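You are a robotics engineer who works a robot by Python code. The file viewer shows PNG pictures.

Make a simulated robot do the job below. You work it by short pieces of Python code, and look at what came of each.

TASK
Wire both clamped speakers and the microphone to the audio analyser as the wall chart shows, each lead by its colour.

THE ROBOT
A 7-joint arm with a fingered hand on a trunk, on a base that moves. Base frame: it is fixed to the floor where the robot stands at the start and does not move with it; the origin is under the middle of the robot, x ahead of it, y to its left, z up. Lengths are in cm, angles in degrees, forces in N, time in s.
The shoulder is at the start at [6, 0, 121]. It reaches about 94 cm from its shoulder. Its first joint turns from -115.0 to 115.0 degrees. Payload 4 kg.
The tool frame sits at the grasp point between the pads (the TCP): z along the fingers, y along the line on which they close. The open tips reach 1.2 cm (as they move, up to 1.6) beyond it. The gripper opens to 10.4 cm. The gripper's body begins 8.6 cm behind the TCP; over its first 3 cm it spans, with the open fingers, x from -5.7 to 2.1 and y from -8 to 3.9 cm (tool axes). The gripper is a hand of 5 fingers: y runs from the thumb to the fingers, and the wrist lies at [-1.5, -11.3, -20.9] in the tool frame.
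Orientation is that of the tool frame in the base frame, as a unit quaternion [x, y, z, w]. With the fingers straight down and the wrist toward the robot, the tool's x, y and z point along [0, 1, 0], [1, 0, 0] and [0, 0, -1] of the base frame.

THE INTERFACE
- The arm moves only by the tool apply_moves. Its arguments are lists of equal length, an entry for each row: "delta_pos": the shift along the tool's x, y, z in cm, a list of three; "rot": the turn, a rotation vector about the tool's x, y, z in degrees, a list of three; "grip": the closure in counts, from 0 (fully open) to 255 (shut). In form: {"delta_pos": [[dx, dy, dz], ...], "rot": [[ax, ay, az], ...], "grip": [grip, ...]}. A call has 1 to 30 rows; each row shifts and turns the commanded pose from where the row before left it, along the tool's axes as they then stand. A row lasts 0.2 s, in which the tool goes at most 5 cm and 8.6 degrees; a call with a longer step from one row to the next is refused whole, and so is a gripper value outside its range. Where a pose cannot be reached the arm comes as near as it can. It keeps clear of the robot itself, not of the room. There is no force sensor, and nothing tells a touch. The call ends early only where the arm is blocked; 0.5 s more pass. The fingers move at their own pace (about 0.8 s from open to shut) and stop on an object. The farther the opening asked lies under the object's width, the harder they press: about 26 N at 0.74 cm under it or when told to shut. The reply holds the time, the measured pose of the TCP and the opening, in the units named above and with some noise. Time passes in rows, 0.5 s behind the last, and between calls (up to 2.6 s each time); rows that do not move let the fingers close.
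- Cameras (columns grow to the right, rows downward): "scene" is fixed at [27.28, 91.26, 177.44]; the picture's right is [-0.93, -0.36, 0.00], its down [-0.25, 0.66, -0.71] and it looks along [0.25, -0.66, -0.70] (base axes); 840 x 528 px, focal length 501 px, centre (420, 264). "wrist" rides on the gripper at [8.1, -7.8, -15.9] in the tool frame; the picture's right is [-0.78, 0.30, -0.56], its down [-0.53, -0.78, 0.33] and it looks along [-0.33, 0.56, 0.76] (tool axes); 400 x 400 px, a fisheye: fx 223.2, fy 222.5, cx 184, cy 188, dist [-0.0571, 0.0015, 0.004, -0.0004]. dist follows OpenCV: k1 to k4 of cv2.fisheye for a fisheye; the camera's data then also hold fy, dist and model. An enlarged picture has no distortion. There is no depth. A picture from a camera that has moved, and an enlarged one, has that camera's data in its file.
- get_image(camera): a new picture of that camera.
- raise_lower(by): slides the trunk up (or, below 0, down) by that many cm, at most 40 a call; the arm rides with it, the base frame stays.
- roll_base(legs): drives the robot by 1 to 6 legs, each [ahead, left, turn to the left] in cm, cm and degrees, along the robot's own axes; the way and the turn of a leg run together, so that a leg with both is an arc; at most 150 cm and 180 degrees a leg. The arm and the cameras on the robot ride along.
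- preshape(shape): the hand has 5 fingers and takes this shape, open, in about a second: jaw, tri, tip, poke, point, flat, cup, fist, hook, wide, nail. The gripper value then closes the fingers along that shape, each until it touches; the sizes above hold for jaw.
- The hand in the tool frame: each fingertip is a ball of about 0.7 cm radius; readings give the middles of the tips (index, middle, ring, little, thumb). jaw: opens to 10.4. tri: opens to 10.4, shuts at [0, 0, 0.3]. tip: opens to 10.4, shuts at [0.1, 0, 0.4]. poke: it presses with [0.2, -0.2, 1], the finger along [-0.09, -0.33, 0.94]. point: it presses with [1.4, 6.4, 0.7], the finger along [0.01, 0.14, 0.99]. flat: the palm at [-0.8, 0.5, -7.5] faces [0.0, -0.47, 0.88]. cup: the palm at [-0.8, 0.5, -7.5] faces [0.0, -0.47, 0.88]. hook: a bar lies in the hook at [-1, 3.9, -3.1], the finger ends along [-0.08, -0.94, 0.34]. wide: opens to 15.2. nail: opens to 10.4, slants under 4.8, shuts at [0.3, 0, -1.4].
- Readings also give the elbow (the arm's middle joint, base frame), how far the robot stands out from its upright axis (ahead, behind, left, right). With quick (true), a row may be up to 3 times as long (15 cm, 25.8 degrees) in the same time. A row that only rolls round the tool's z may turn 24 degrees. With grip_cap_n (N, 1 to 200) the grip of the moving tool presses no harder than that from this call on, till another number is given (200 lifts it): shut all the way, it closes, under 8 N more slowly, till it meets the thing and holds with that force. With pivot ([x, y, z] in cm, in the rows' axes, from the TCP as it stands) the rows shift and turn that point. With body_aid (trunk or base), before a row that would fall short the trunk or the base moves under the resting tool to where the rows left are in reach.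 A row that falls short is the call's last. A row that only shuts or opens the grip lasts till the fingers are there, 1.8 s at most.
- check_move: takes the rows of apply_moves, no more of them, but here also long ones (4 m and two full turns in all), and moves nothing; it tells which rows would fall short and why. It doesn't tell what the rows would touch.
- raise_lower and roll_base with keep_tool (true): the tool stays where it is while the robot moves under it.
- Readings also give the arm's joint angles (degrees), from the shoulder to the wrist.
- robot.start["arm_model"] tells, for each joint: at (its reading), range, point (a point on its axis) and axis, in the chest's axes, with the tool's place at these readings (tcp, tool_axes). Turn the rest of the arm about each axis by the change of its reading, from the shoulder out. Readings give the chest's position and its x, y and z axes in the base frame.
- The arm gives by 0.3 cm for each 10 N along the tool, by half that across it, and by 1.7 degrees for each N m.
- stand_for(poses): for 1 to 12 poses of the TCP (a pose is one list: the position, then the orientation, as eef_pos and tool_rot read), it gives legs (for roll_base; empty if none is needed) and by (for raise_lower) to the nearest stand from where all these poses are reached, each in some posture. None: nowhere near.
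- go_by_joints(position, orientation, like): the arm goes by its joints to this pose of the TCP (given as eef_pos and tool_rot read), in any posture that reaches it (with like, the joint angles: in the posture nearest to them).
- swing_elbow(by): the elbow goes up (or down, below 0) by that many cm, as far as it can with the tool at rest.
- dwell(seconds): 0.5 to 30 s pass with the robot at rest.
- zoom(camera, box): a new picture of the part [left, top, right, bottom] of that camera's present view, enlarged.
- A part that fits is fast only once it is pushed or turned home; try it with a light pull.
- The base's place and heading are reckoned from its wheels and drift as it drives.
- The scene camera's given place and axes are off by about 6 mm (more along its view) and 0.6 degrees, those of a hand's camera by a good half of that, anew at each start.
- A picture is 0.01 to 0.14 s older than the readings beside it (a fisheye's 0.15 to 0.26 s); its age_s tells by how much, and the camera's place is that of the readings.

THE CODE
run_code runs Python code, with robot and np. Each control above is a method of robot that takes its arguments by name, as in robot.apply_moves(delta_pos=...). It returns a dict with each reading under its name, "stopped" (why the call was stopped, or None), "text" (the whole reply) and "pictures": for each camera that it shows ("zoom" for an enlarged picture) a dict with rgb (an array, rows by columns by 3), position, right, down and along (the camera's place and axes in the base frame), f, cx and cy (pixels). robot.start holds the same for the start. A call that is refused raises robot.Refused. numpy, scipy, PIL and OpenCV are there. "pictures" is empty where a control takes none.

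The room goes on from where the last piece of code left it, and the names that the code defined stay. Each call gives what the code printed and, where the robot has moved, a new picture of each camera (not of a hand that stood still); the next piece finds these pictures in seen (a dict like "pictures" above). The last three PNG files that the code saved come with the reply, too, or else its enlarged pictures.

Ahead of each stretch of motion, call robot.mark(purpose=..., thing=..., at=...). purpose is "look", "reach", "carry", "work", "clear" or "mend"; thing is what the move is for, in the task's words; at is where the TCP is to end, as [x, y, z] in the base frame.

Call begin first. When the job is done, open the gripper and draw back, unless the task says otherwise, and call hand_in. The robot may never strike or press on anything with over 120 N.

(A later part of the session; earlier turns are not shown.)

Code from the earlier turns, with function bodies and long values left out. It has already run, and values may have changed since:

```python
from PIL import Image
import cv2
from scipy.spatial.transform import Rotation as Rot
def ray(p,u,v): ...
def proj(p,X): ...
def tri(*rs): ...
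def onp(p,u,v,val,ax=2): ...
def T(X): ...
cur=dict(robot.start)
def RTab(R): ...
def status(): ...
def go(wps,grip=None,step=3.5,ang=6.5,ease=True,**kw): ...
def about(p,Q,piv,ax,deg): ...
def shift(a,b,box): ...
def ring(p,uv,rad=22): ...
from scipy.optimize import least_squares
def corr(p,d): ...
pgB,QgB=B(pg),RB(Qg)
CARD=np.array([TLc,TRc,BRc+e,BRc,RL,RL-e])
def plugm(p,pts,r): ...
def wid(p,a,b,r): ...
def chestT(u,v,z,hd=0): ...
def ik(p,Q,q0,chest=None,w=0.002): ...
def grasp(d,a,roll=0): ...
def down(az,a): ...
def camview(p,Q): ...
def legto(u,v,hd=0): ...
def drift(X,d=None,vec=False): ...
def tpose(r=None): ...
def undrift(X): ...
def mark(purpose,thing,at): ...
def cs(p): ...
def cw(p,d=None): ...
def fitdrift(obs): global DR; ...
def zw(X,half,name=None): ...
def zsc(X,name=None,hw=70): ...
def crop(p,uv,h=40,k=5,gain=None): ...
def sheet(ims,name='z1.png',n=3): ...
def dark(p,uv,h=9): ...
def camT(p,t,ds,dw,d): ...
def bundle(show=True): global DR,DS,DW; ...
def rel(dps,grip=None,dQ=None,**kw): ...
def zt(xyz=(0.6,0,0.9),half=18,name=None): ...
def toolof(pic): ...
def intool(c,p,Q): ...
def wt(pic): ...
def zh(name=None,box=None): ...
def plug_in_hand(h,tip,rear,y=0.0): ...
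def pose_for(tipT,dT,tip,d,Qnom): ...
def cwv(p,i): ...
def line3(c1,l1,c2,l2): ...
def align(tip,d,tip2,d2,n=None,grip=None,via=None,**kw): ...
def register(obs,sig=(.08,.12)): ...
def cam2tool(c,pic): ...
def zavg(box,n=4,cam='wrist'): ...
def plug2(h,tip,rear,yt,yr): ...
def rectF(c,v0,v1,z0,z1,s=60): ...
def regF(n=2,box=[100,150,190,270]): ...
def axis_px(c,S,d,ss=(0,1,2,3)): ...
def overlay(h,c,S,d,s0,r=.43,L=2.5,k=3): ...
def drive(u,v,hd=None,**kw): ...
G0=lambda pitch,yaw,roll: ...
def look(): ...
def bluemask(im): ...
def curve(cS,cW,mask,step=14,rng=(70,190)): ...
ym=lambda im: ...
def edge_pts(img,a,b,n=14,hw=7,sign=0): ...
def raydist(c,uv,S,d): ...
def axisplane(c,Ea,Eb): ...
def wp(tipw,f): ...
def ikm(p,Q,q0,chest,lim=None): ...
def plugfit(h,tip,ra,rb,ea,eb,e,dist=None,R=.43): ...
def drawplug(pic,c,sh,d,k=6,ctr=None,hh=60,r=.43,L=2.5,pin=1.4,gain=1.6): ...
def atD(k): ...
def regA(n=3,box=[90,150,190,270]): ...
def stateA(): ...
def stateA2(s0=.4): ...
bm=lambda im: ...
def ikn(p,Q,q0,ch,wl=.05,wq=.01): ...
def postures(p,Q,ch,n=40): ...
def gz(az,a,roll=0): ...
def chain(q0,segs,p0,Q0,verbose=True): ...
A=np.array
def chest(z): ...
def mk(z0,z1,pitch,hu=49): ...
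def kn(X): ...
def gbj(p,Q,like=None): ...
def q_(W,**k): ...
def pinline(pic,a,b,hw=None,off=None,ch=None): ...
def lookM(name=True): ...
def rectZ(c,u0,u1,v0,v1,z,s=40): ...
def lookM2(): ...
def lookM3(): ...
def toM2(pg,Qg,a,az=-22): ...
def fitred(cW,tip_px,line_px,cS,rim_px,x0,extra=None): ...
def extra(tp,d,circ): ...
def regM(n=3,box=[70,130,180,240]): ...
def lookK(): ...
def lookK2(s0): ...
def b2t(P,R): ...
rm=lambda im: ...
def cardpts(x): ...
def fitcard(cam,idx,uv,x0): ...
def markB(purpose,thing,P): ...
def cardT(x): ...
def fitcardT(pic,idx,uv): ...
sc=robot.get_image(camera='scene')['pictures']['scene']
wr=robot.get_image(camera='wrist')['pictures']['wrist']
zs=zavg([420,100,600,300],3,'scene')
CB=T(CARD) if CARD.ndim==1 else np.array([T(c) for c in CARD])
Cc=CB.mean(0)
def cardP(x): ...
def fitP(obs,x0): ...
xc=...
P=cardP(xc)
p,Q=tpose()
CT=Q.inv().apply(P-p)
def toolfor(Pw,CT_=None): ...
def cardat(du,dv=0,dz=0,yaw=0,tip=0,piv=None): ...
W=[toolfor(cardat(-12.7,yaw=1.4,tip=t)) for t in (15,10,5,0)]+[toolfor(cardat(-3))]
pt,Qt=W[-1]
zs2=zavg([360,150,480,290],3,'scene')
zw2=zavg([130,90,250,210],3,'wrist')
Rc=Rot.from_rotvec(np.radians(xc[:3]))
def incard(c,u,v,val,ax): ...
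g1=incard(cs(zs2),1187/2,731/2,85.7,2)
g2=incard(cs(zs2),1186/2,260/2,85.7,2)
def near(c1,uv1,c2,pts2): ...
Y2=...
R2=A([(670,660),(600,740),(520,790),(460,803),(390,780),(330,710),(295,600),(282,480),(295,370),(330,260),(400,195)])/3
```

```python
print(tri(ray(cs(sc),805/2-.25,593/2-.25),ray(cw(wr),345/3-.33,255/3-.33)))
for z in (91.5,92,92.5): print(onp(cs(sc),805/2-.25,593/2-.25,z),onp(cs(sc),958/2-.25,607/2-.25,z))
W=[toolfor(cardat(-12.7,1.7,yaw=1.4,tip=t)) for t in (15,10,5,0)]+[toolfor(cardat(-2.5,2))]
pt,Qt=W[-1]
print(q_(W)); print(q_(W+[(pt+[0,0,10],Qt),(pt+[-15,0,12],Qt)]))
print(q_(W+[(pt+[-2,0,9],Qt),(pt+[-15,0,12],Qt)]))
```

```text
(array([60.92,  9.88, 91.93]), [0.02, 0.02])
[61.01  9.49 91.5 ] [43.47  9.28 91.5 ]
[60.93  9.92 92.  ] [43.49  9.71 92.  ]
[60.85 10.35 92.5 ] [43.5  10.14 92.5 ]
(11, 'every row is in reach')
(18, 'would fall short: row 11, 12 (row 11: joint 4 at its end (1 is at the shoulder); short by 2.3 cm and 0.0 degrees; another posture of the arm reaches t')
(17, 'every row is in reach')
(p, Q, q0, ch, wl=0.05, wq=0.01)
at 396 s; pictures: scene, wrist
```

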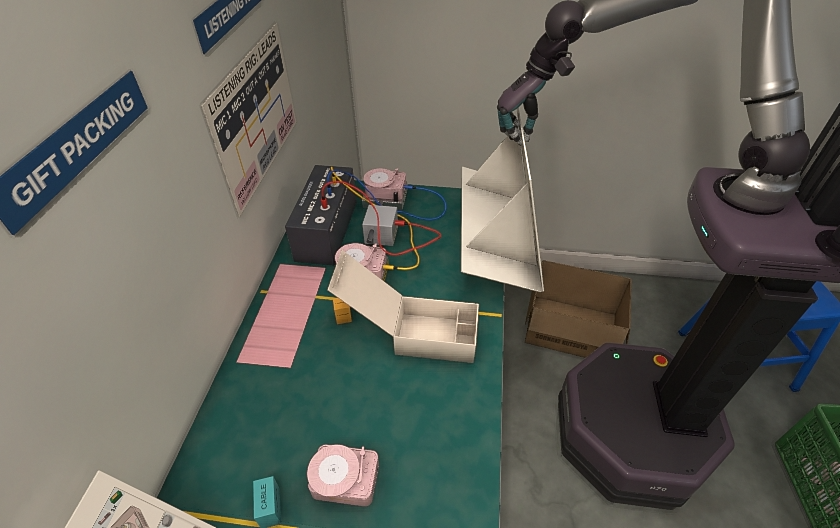

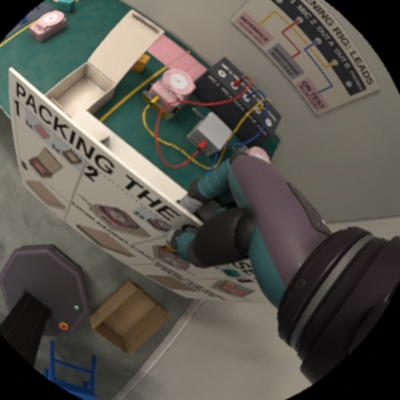

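```python
mark('carry','packing card',toolfor(cardat(-2.5,1.7))[0])
go([toolfor(cardat(-12.7,1.6,dz=1.3,yaw=1.4,tip=15))],step=2.5,ang=3)
def meas_show(name='a.png'):
    z=zavg([360,100,560,330],3,'scene'); im=cv2.resize(z['rgb'],None,fx=2,fy=2,interpolation=cv2.INTER_CUBIC)
    p,Q=tpose(); P=p+Q.apply(CT); uv=proj(cs(z),P)*2+.5; print(P.round(1)); print(uv.round(0))
    for q in uv: cv2.circle(im,(int(q[0]),int(q[1])),6,(255,0,255),1)
    Image.fromarray(im).save(name); return z
zs=meas_show()
```

```text
t 397.6 stop None TCP(bench) [ 40.18 -13.03 111.63] x [-0.08  1.    0.01] z [-0.28 -0.01 -0.96] open 0.03 
 q [41.9, 38.8, 50.5, 93.6, -38.6, 42.8, 16.8] elbow [  5.44 -24.43 150.46] chest [-16.46  -9.33 123.3 ] base [-14.1, -12.13, 11.6]
 err [0.02 0.07 0.05] 0.31
[[ 41.2   7.9 114.8]
 [ 41.2 -33.5 114.6]
 [ 33.1   8.1  86. ]
 [ 33.  -33.3  85.8]
 [ 51.9   7.8  91.1]
 [ 51.8 -33.7  90.9]]
[[1025.  560.]
 [1043.   78.]
 [1122. 1007.]
 [1118.  500.]
 [ 759.  899.]
 [ 828.  409.]]
at 398 s; pictures: scene, wrist, a.png
```

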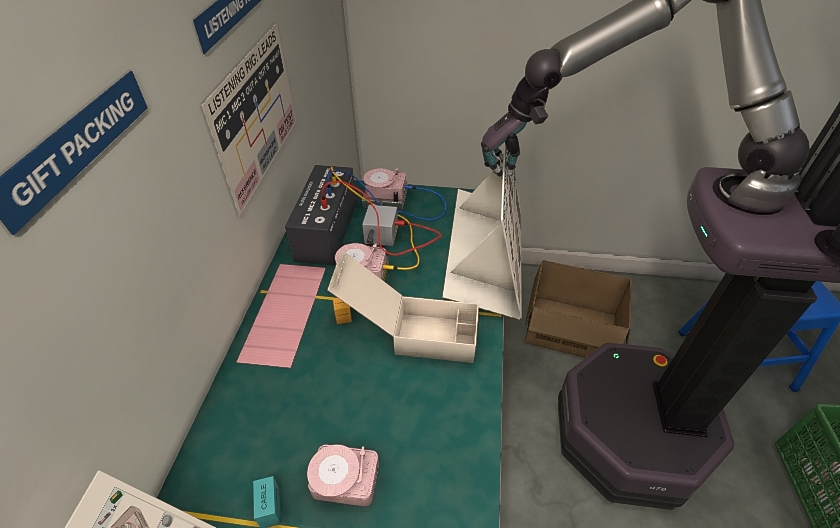

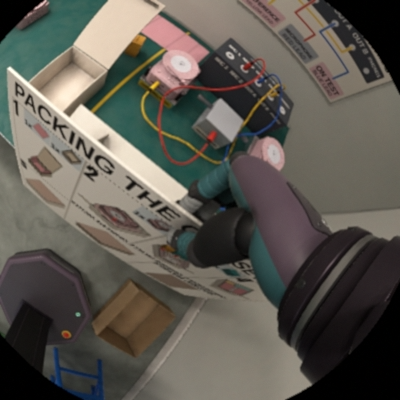

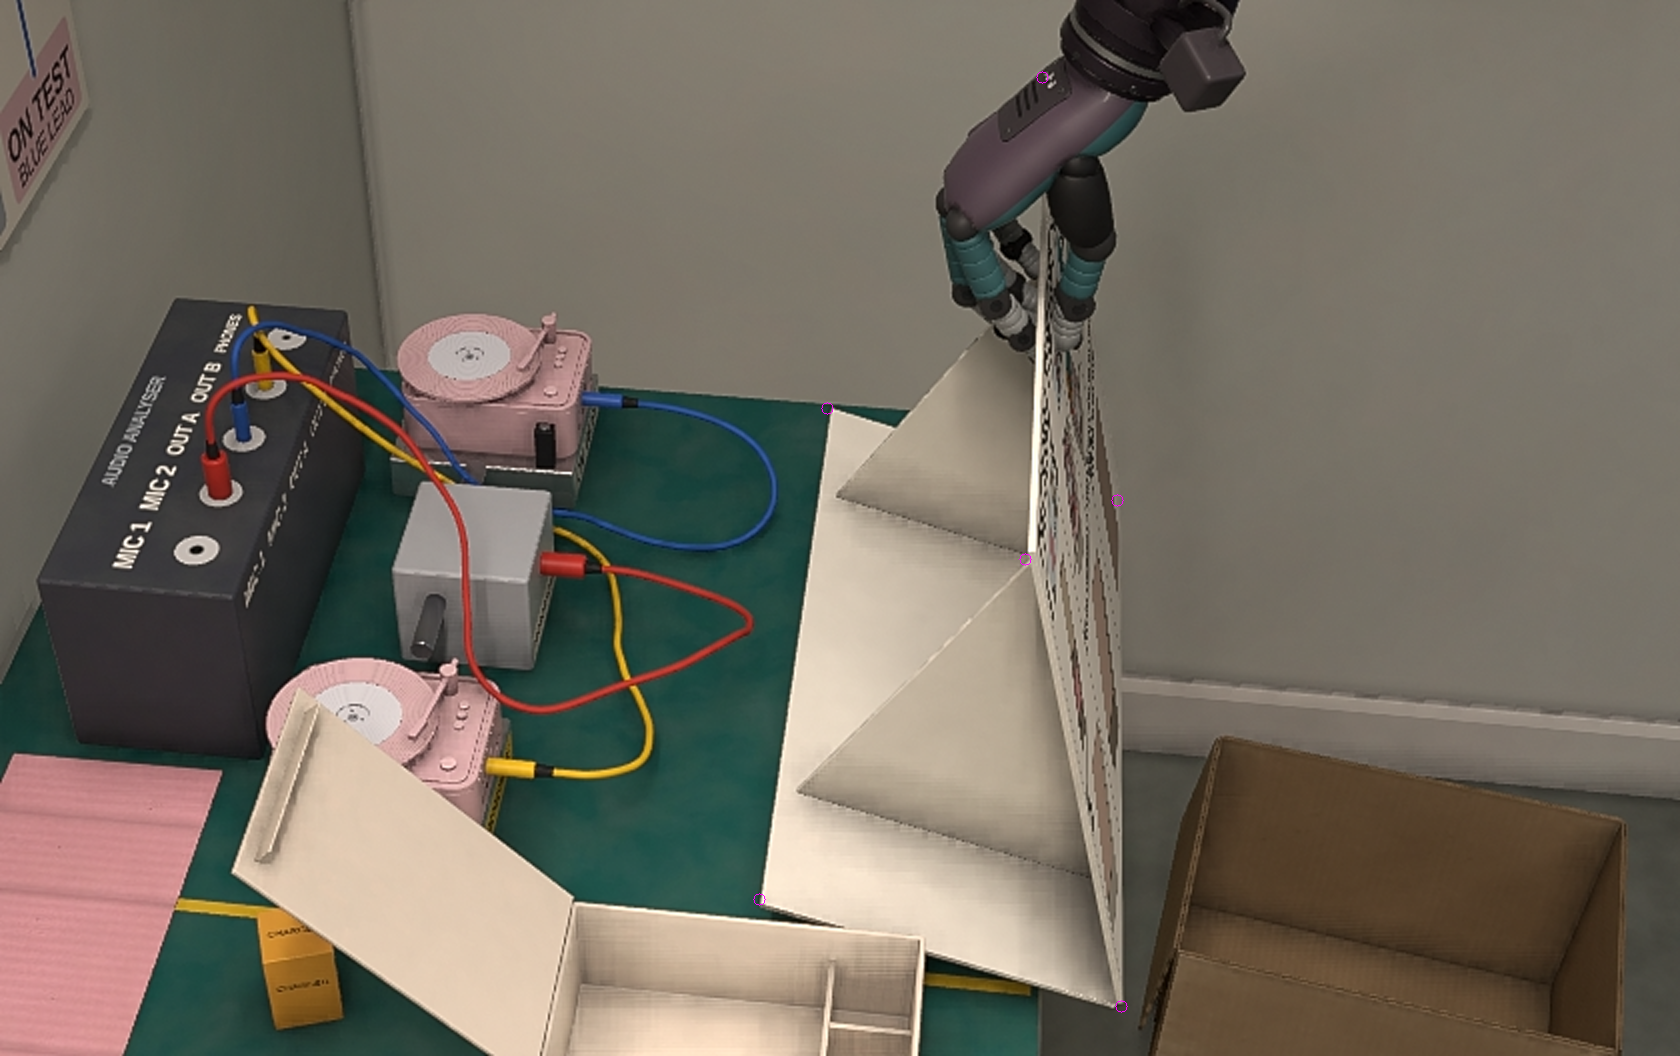

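```python
go([toolfor(cardat(-12.6,1.6,dz=dz,yaw=1.4,tip=t)) for t,dz in ((13.5,.3),(10,.1),(5,.05),(0,.05))],step=1.2,ang=2.5)
zs=meas_show()
```

```text
t 400.0 stop None TCP(bench) [ 46.7  -12.99 108.84] x [-0.08  1.    0.03] z [-0.51 -0.02 -0.86] open 0.03 
 q [27.2, 57.5, 46.0, 62.4, -38.5, 67.7, 9.8] elbow [ 14.81 -23.4  141.85] chest [-16.43  -9.33 123.24] base [-14.1, -12.13, 11.6]
 err [0.04 0.11 0.16] 0.43
[[ 48.4   8.  111.5]
 [ 48.5 -33.4 111.6]
 [ 33.4   8.   85.7]
 [ 33.4 -33.4  85.7]
 [ 52.9   7.7  85.9]
 [ 52.9 -33.7  86. ]]
[[ 852.  604.]
 [ 905.  119.]
 [1116. 1008.]
 [1111.  500.]
 [ 738.  962.]
 [ 807.  469.]]
at 400 s; pictures: scene, wrist, a.png
```

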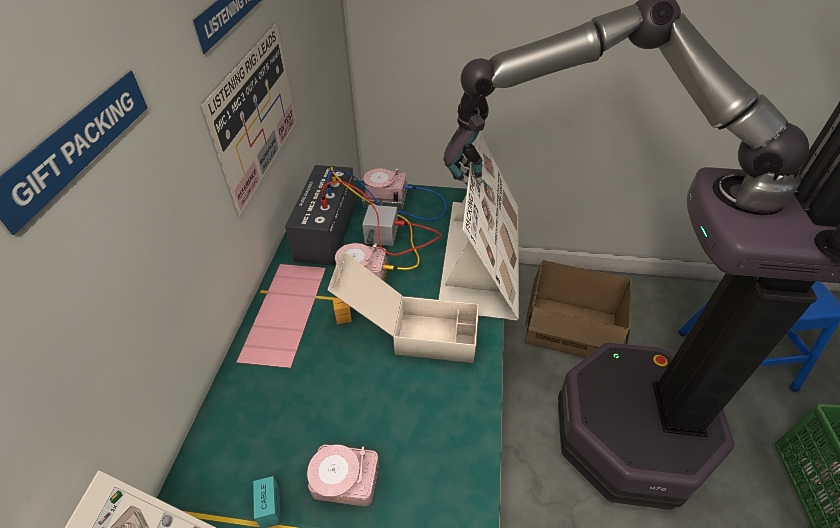

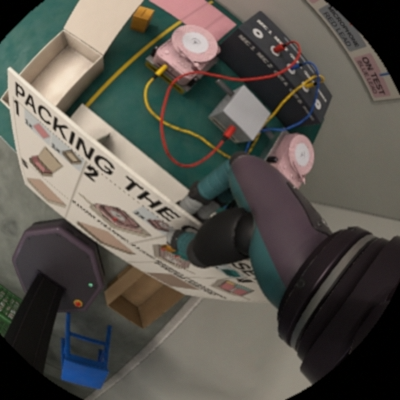

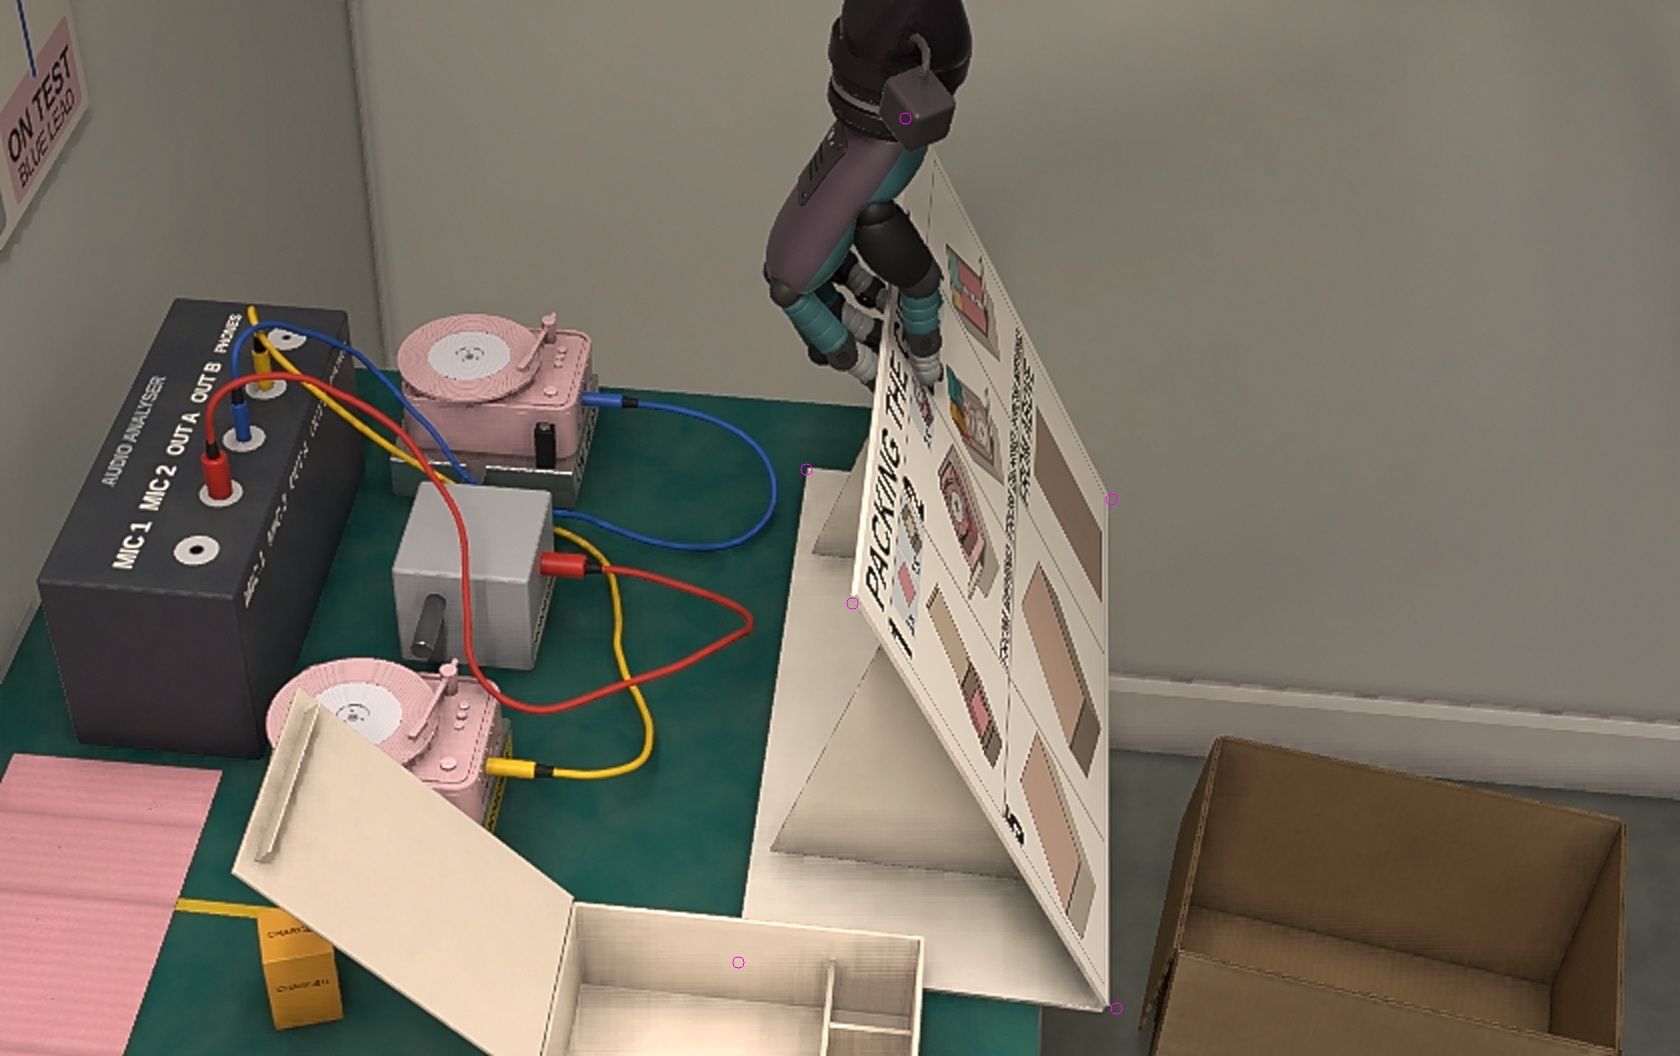

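```python
go([toolfor(cardat(-7.5,1.7,dz=.1,yaw=1.0))],step=1.0,ang=2.5)
zs=meas_show()
```

```text
t 402.2 stop None TCP(bench) [ 51.73 -13.09 109.11] x [-0.07  1.    0.03] z [-0.52 -0.01 -0.85] open 0.03 
 q [19.5, 65.5, 44.1, 42.7, -38.5, 76.2, 4.7] elbow [ 18.97 -20.9  137.58] chest [-16.6   -9.37 123.2 ] base [-14.1, -12.13, 11.6]
 err [-0.03 -0.07  0.38] 0.3
[[ 53.6   7.9 111.8]
 [ 53.4 -33.5 111.9]
 [ 38.3   7.9  86.1]
 [ 38.1 -33.5  86.2]
 [ 57.8   7.6  86.1]
 [ 57.5 -33.9  86.2]]
[[ 735.  588.]
 [ 819.  108.]
 [1021.  993.]
 [1039.  488.]
 [ 645.  948.]
 [ 736.  459.]]
at 402 s; pictures: scene, wrist, a.png
```

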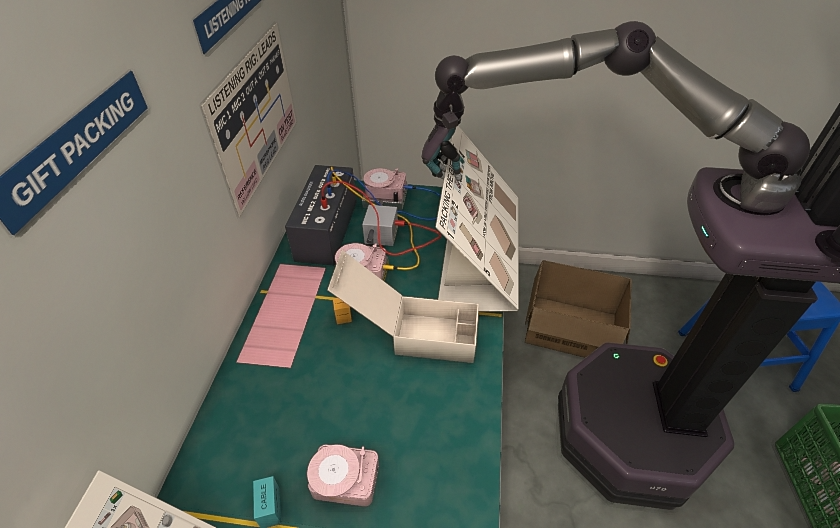

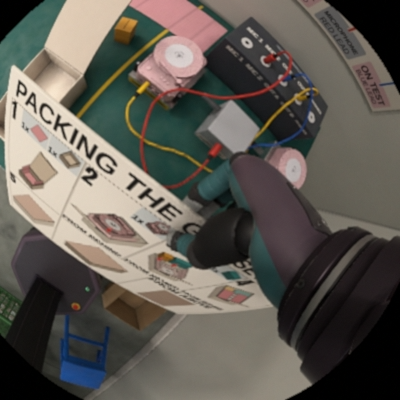

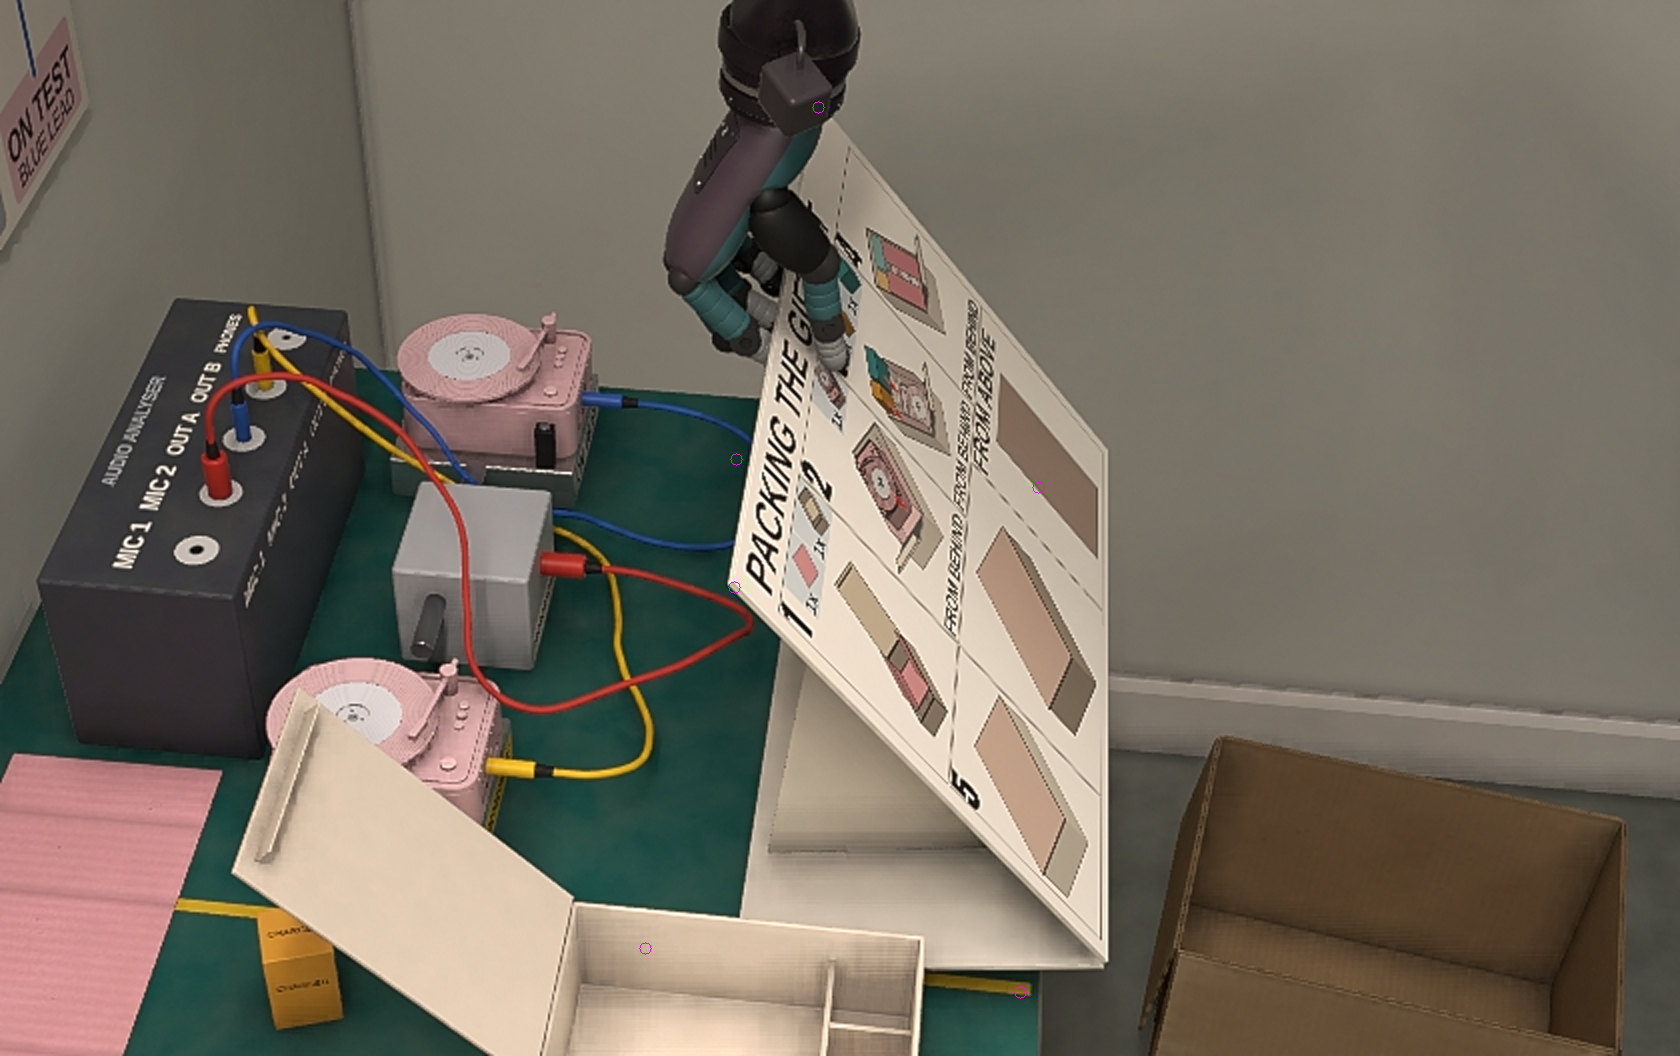

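```python
wr=robot.get_image(camera='wrist')['pictures']['wrist']
Image.fromarray(cv2.resize(wr['rgb'],None,fx=3,fy=3,interpolation=cv2.INTER_CUBIC)).save('b.png')
xc=fitP([(cs(zs),[0,2,3],A([(729,582),(1108,965),(1107,447)])/2-.25,1.0),(cw(wr),[0,2],A([(12,66),(9,220)]),2)],np.r_[0,11,0,45,-13,95])
P=cardP(xc); print(P.round(1)); p,Q=tpose(); print(Q.inv().apply(P-p).round(1)); print(proj(cs(zs),P).round(0)*2); print(proj(cw(wr),P).round(0)*3)
Rc=Rot.from_rotvec(np.radians(xc[:3])); print('TCP in card',Rc.inv().apply(p-xc[3:])+Cc)
print(cur['text'])
```

```text
[ -0.35  10.21   1.23  47.11 -13.11  95.77] [ 1.2  1.5  0.4 -3.4  0.5  0.9  0.5 -0.5  0.4 -7.6]
[[ 53.8   7.8 111.8]
 [ 53.7 -33.6 112.2]
 [ 34.2   7.7  89.2]
 [ 34.2 -33.7  89.5]
 [ 53.4   7.3  85.8]
 [ 53.3 -34.1  86.2]]
[[ 20.7   2.   -3.7]
 [-20.5  -1.5  -3.4]
 [ 21.4  -2.9  25.9]
 [-19.9  -6.4  26.1]
 [ 19.5  15.1  18.8]
 [-21.7  11.6  19.1]]
[[ 730.  584.]
 [ 814.  102.]
 [1108.  958.]
 [1108.  448.]
 [ 728.  956.]
 [ 800.  462.]]
[[ 39. 195.]
 [927. 891.]
 [ 30. 615.]
 [531. 942.]
 [207. 369.]
 [678. 732.]]
TCP in card [ 59.56 -14.63 108.16]
t: 402.2
eef_pos: [53.98, -1.95, 109.11]
tool_rot: [0.579, 0.77, -0.206, -0.174]
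opening: 0.03
shape: jaw
fingertips: [[0.62, 0.22, 0.33], [-1.12, 0.31, 0.3], [-2.81, 0.14, 0.12], [-4.27, 0.28, -1.21], [-0.15, -0.94, 0.26]]
joint angles: [19.5, 65.5, 44.1, 42.7, -38.5, 76.2, 4.7]
elbow: [23.13, -16.18, 137.58]
joints allow a turn about the tool's z of: [70.0, -40.0]
trunk travel left (down, up): [-81.3, 17.7]
robot x, y, heading: [-14.1, -12.13, 11.6]
stands out: [77.3, 27.6, 27.6, 27.6]
chest position: [-14.11, -12.81, 123.2]
chest axes: [[0.9796, 0.2009, -0.0009], [-0.2009, 0.9796, -0.0003], [0.0008, 0.0004, 1.0]]
at 402 s; pictures: b.png
```

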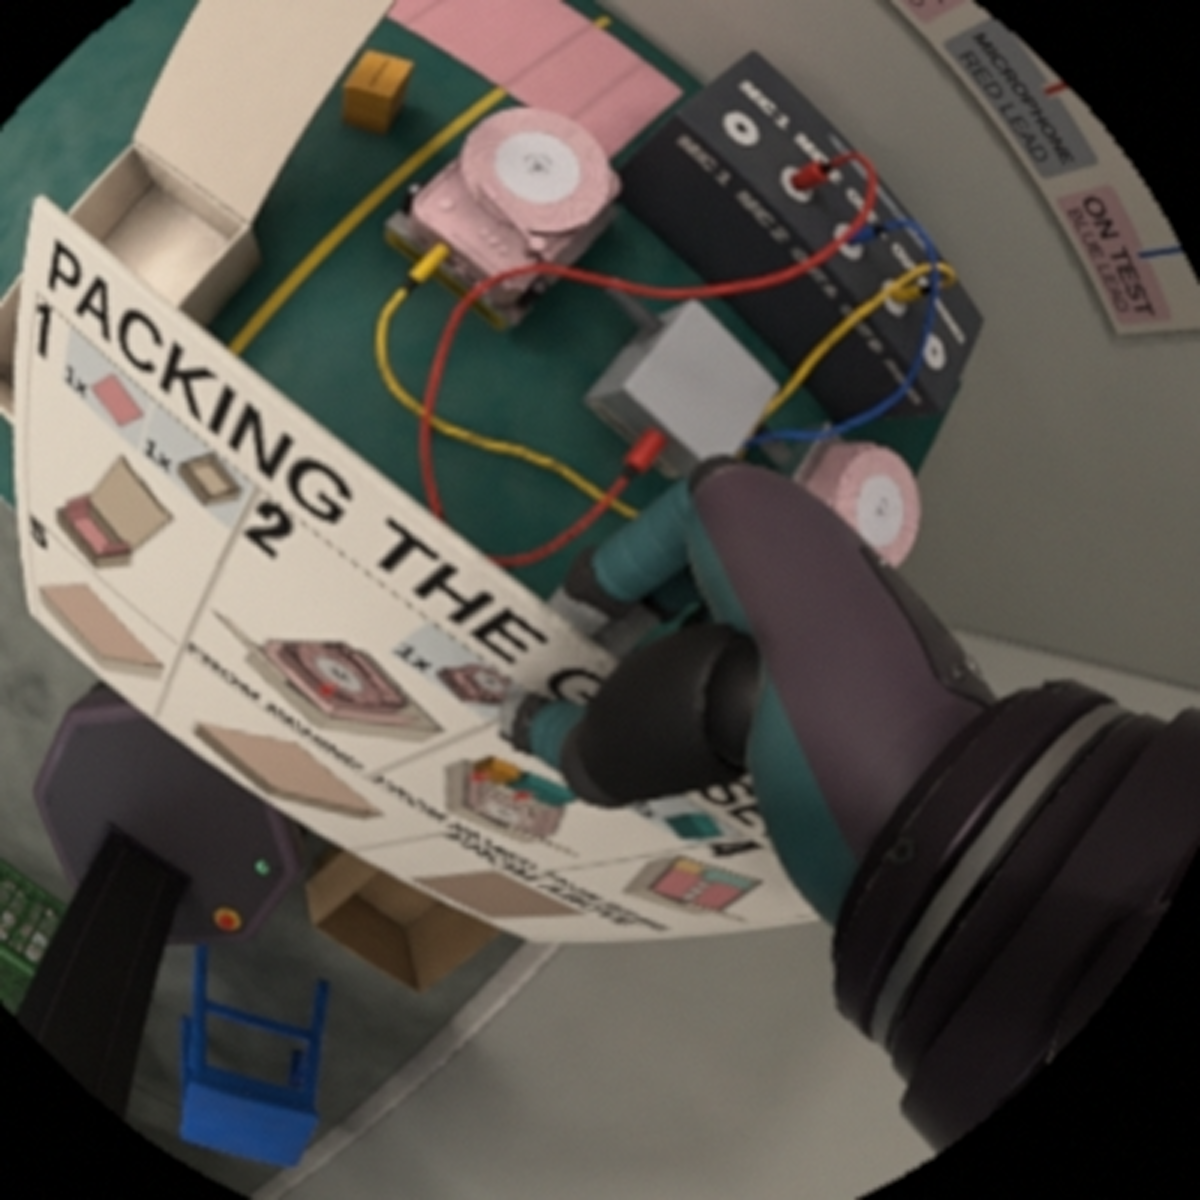

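```python
p,Q=tpose(); mark('mend','packing card',p+[0,0,.55])
rel([[0,0,.2],[0,0,.2],[0,0,.15],[0,0,0]])
zs=meas_show()
```

```text
t 403.1 stop None TCP(bench) [ 51.78 -13.19 109.29] x [-0.08  1.    0.03] z [-0.52 -0.02 -0.85] open 0.03 
 q [19.4, 65.5, 44.1, 42.5, -38.4, 76.4, 4.5] elbow [ 18.97 -20.9  137.58] chest [-16.49  -9.36 123.32] base [-14.1, -12.13, 11.6]
 err [ 0.05 -0.1  -0.37] 0.34
[[ 53.6   7.8 111.9]
 [ 53.5 -33.6 112.1]
 [ 38.2   7.8  86.3]
 [ 38.1 -33.6  86.4]
 [ 57.6   7.5  86.2]
 [ 57.6 -34.   86.4]]
[[ 735.  584.]
 [ 817.  104.]
 [1024.  988.]
 [1039.  483.]
 [ 648.  945.]
 [ 736.  456.]]
at 403 s; pictures: scene, wrist, a.png
```

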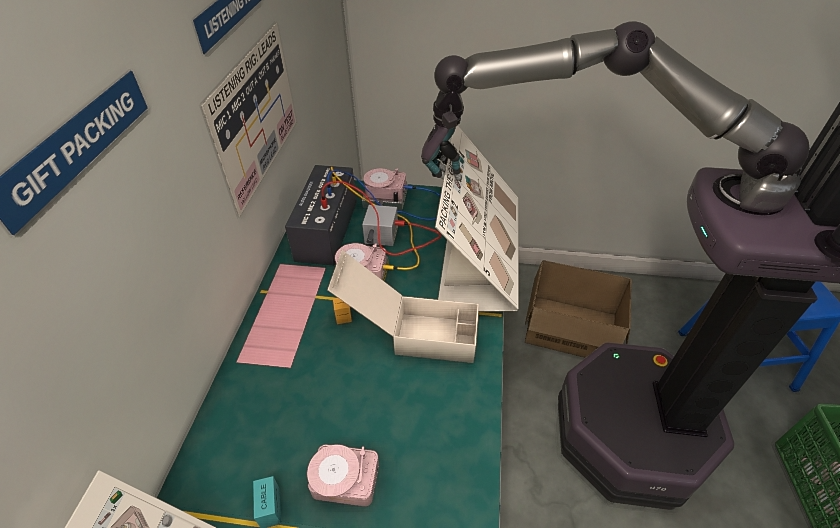

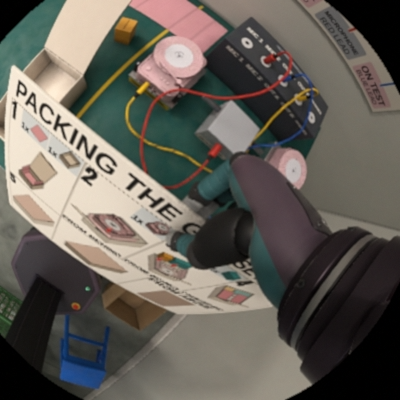

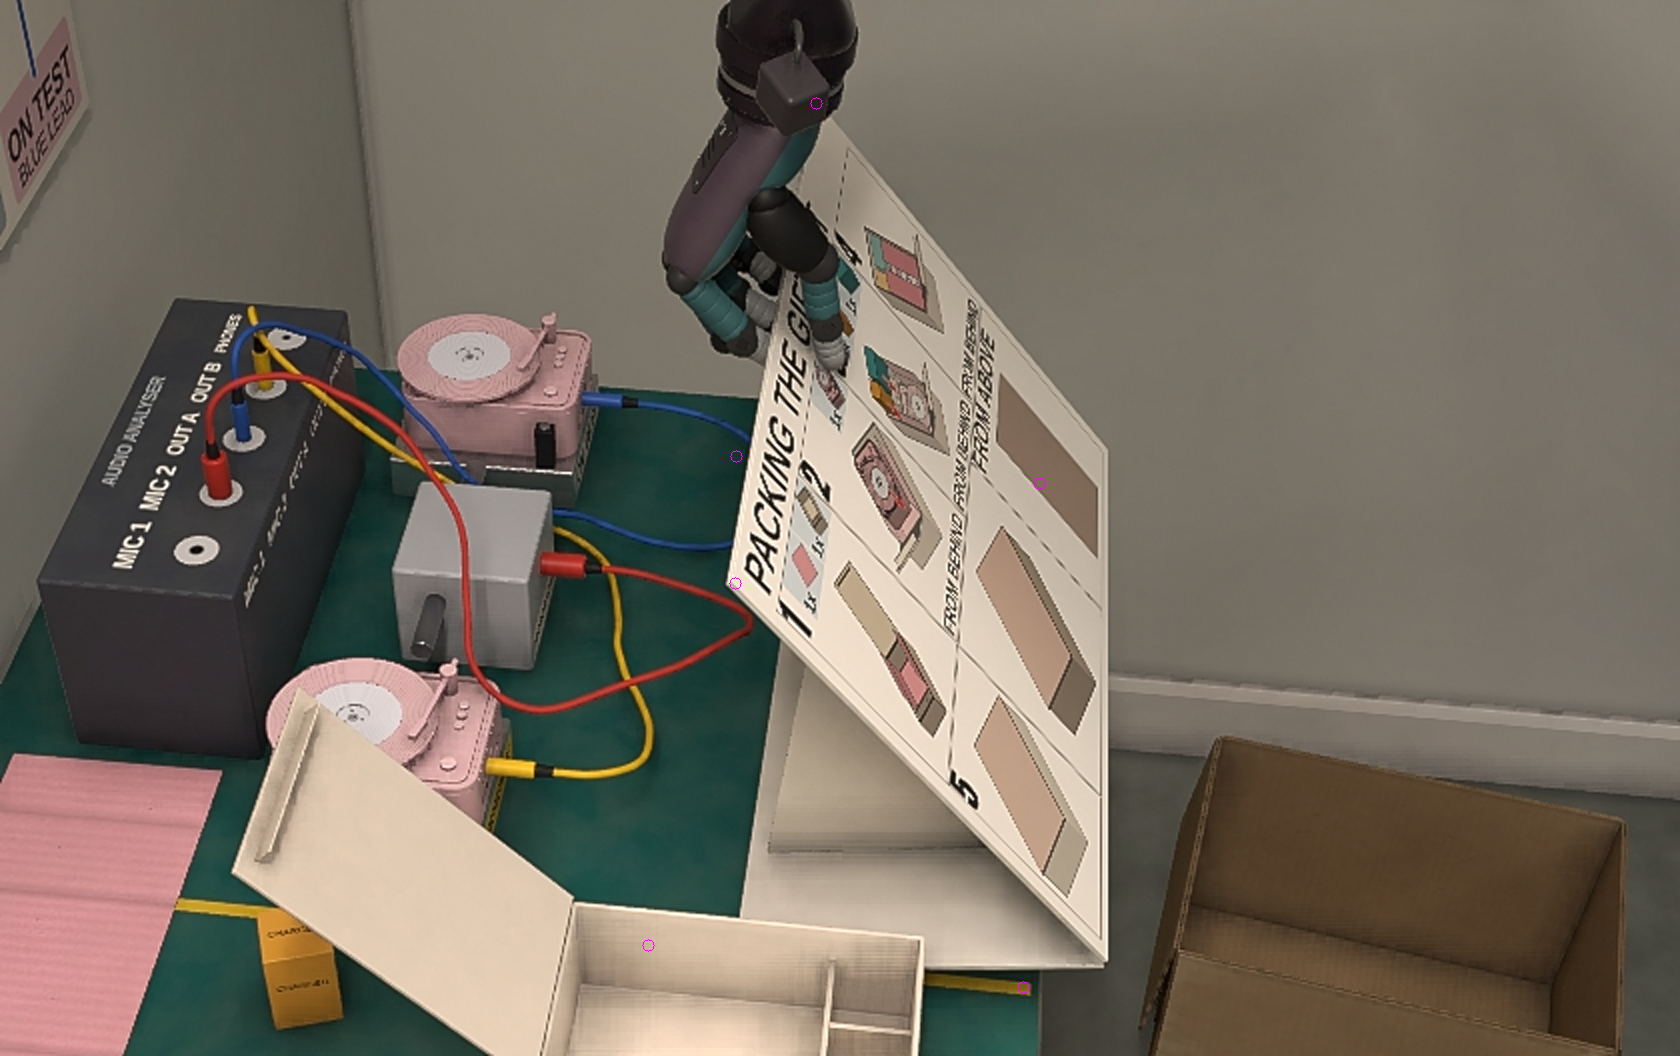

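```python
p,Q=tpose(); mark('mend','packing card',p+[0,0,.4])
rel([[0,0,.15],[0,0,.15],[0,0,.1],[0,0,0]])
zs=meas_show()
```

```text
t 404.0 stop None TCP(bench) [ 51.83 -13.11 109.32] x [-0.07  1.    0.03] z [-0.52 -0.01 -0.86] open 0.03 
 q [19.8, 64.8, 44.1, 43.5, -38.3, 75.9, 5.0] elbow [ 18.65 -20.74 138.16] chest [-16.48  -9.36 123.34] base [-14.1, -12.13, 11.6]
 err [ 0.05  0.08 -0.37] 0.51
[[ 53.8   7.9 112. ]
 [ 53.4 -33.6 112.1]
 [ 38.5   8.   86.3]
 [ 38.1 -33.4  86.4]
 [ 58.    7.5  86.3]
 [ 57.6 -33.9  86.4]]
[[ 731.  583.]
 [ 818.  104.]
 [1017.  990.]
 [1038.  486.]
 [ 642.  945.]
 [ 735.  456.]]
at 404 s; pictures: scene, wrist, a.png
```

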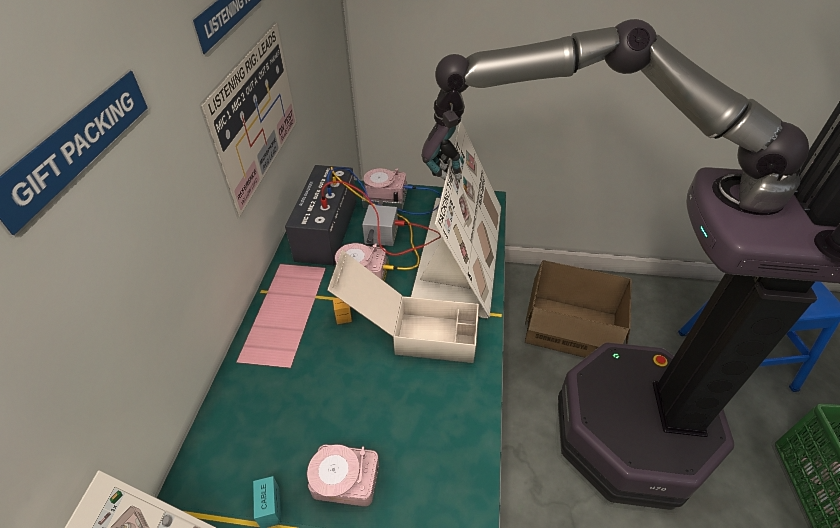

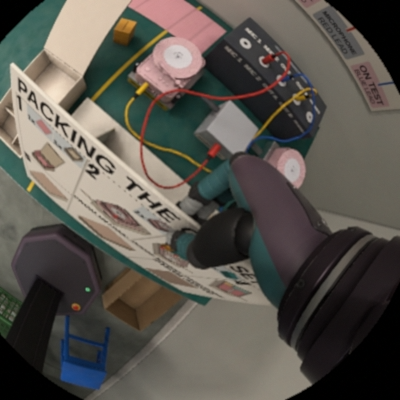

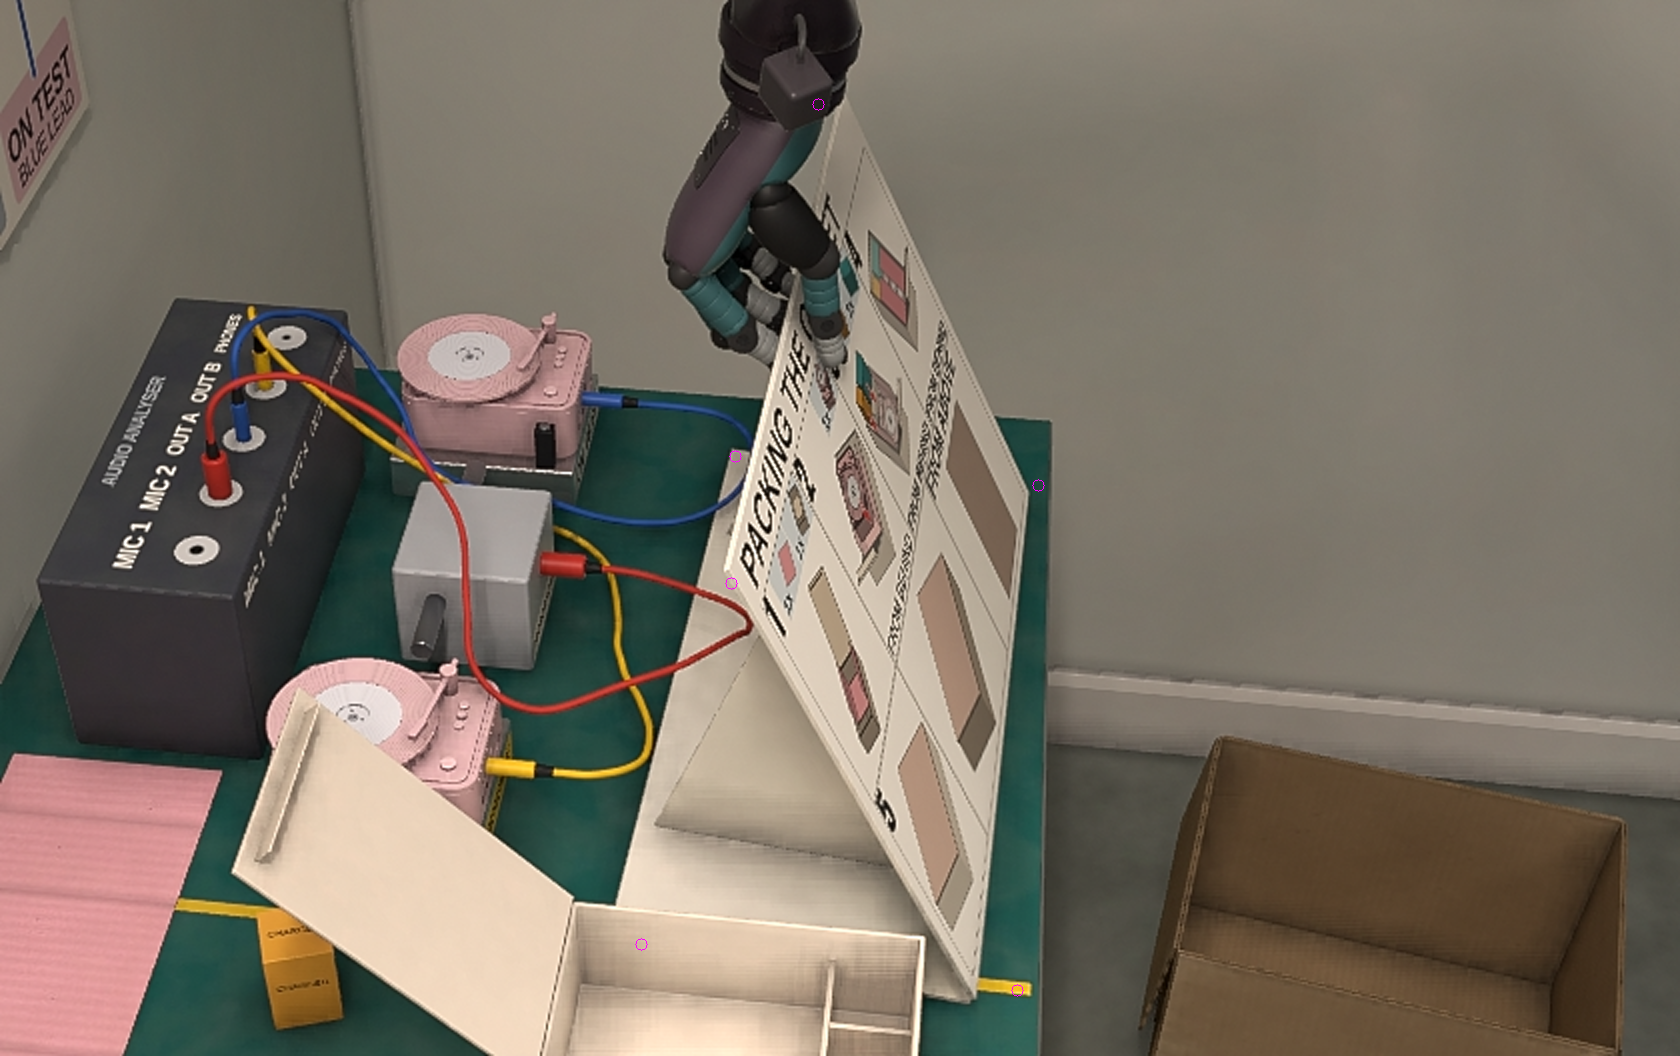

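```python
wr=robot.get_image(camera='wrist')['pictures']['wrist']
xc=fitP([(cs(zs),[0,1,2,3,5],A([(727,569),(846,96),(976,999),(1029,491),(733,449)])/2-.25,1.0)],np.r_[0,0,0,50,-13,95])
P=cardP(xc); print(P.round(1)); p,Q=tpose(); print(Q.inv().apply(P-p).round(1)); print(proj(cs(zs),P).round(0)*2); print(proj(cw(wr),P).round(0)*3)
Rc=Rot.from_rotvec(np.radians(xc[:3])); print('TCP in card',Rc.inv().apply(p-xc[3:])+Cc)
z1=zavg([330,150,470,238],3,'scene'); Image.fromarray(cv2.resize(z1['rgb'],None,fx=2,fy=2,interpolation=cv2.INTER_CUBIC)).save('a.png')
z2=zavg([0,40,160,200],3,'wrist'); Image.fromarray(cv2.resize(z2['rgb'],None,fx=3,fy=3,interpolation=cv2.INTER_CUBIC)).save('b.png')
```

```text
[ -0.04  -3.68  -1.37  50.46 -12.83  95.31] [-0.1  0.2 -1.   0.5  0.6 -0.6  1.3  2.8 -0.8 -2.8]
[[ 54.    7.8 112.7]
 [ 52.  -33.6 112.6]
 [ 40.5   8.5  86. ]
 [ 38.5 -32.9  85.9]
 [ 59.9   7.3  87.4]
 [ 57.9 -34.1  87.3]]
[[ 20.8   1.7  -4.2]
 [-20.4  -3.1  -2.7]
 [ 21.7   4.   25.6]
 [-19.5  -0.8  27.1]
 [ 19.1  19.8  14.4]
 [-22.   15.   15.9]]
[[ 726.  568.]
 [ 844.   96.]
 [ 976.  998.]
 [1032.  496.]
 [ 606.  924.]
 [ 730.  442.]]
[[ 33. 183.]
 [909. 921.]
 [ 81. 525.]
 [543. 873.]
 [270. 288.]
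 [717. 687.]]
TCP in card [ 59.64 -14.74 108.11]
at 404 s; pictures: a.png, b.png
```

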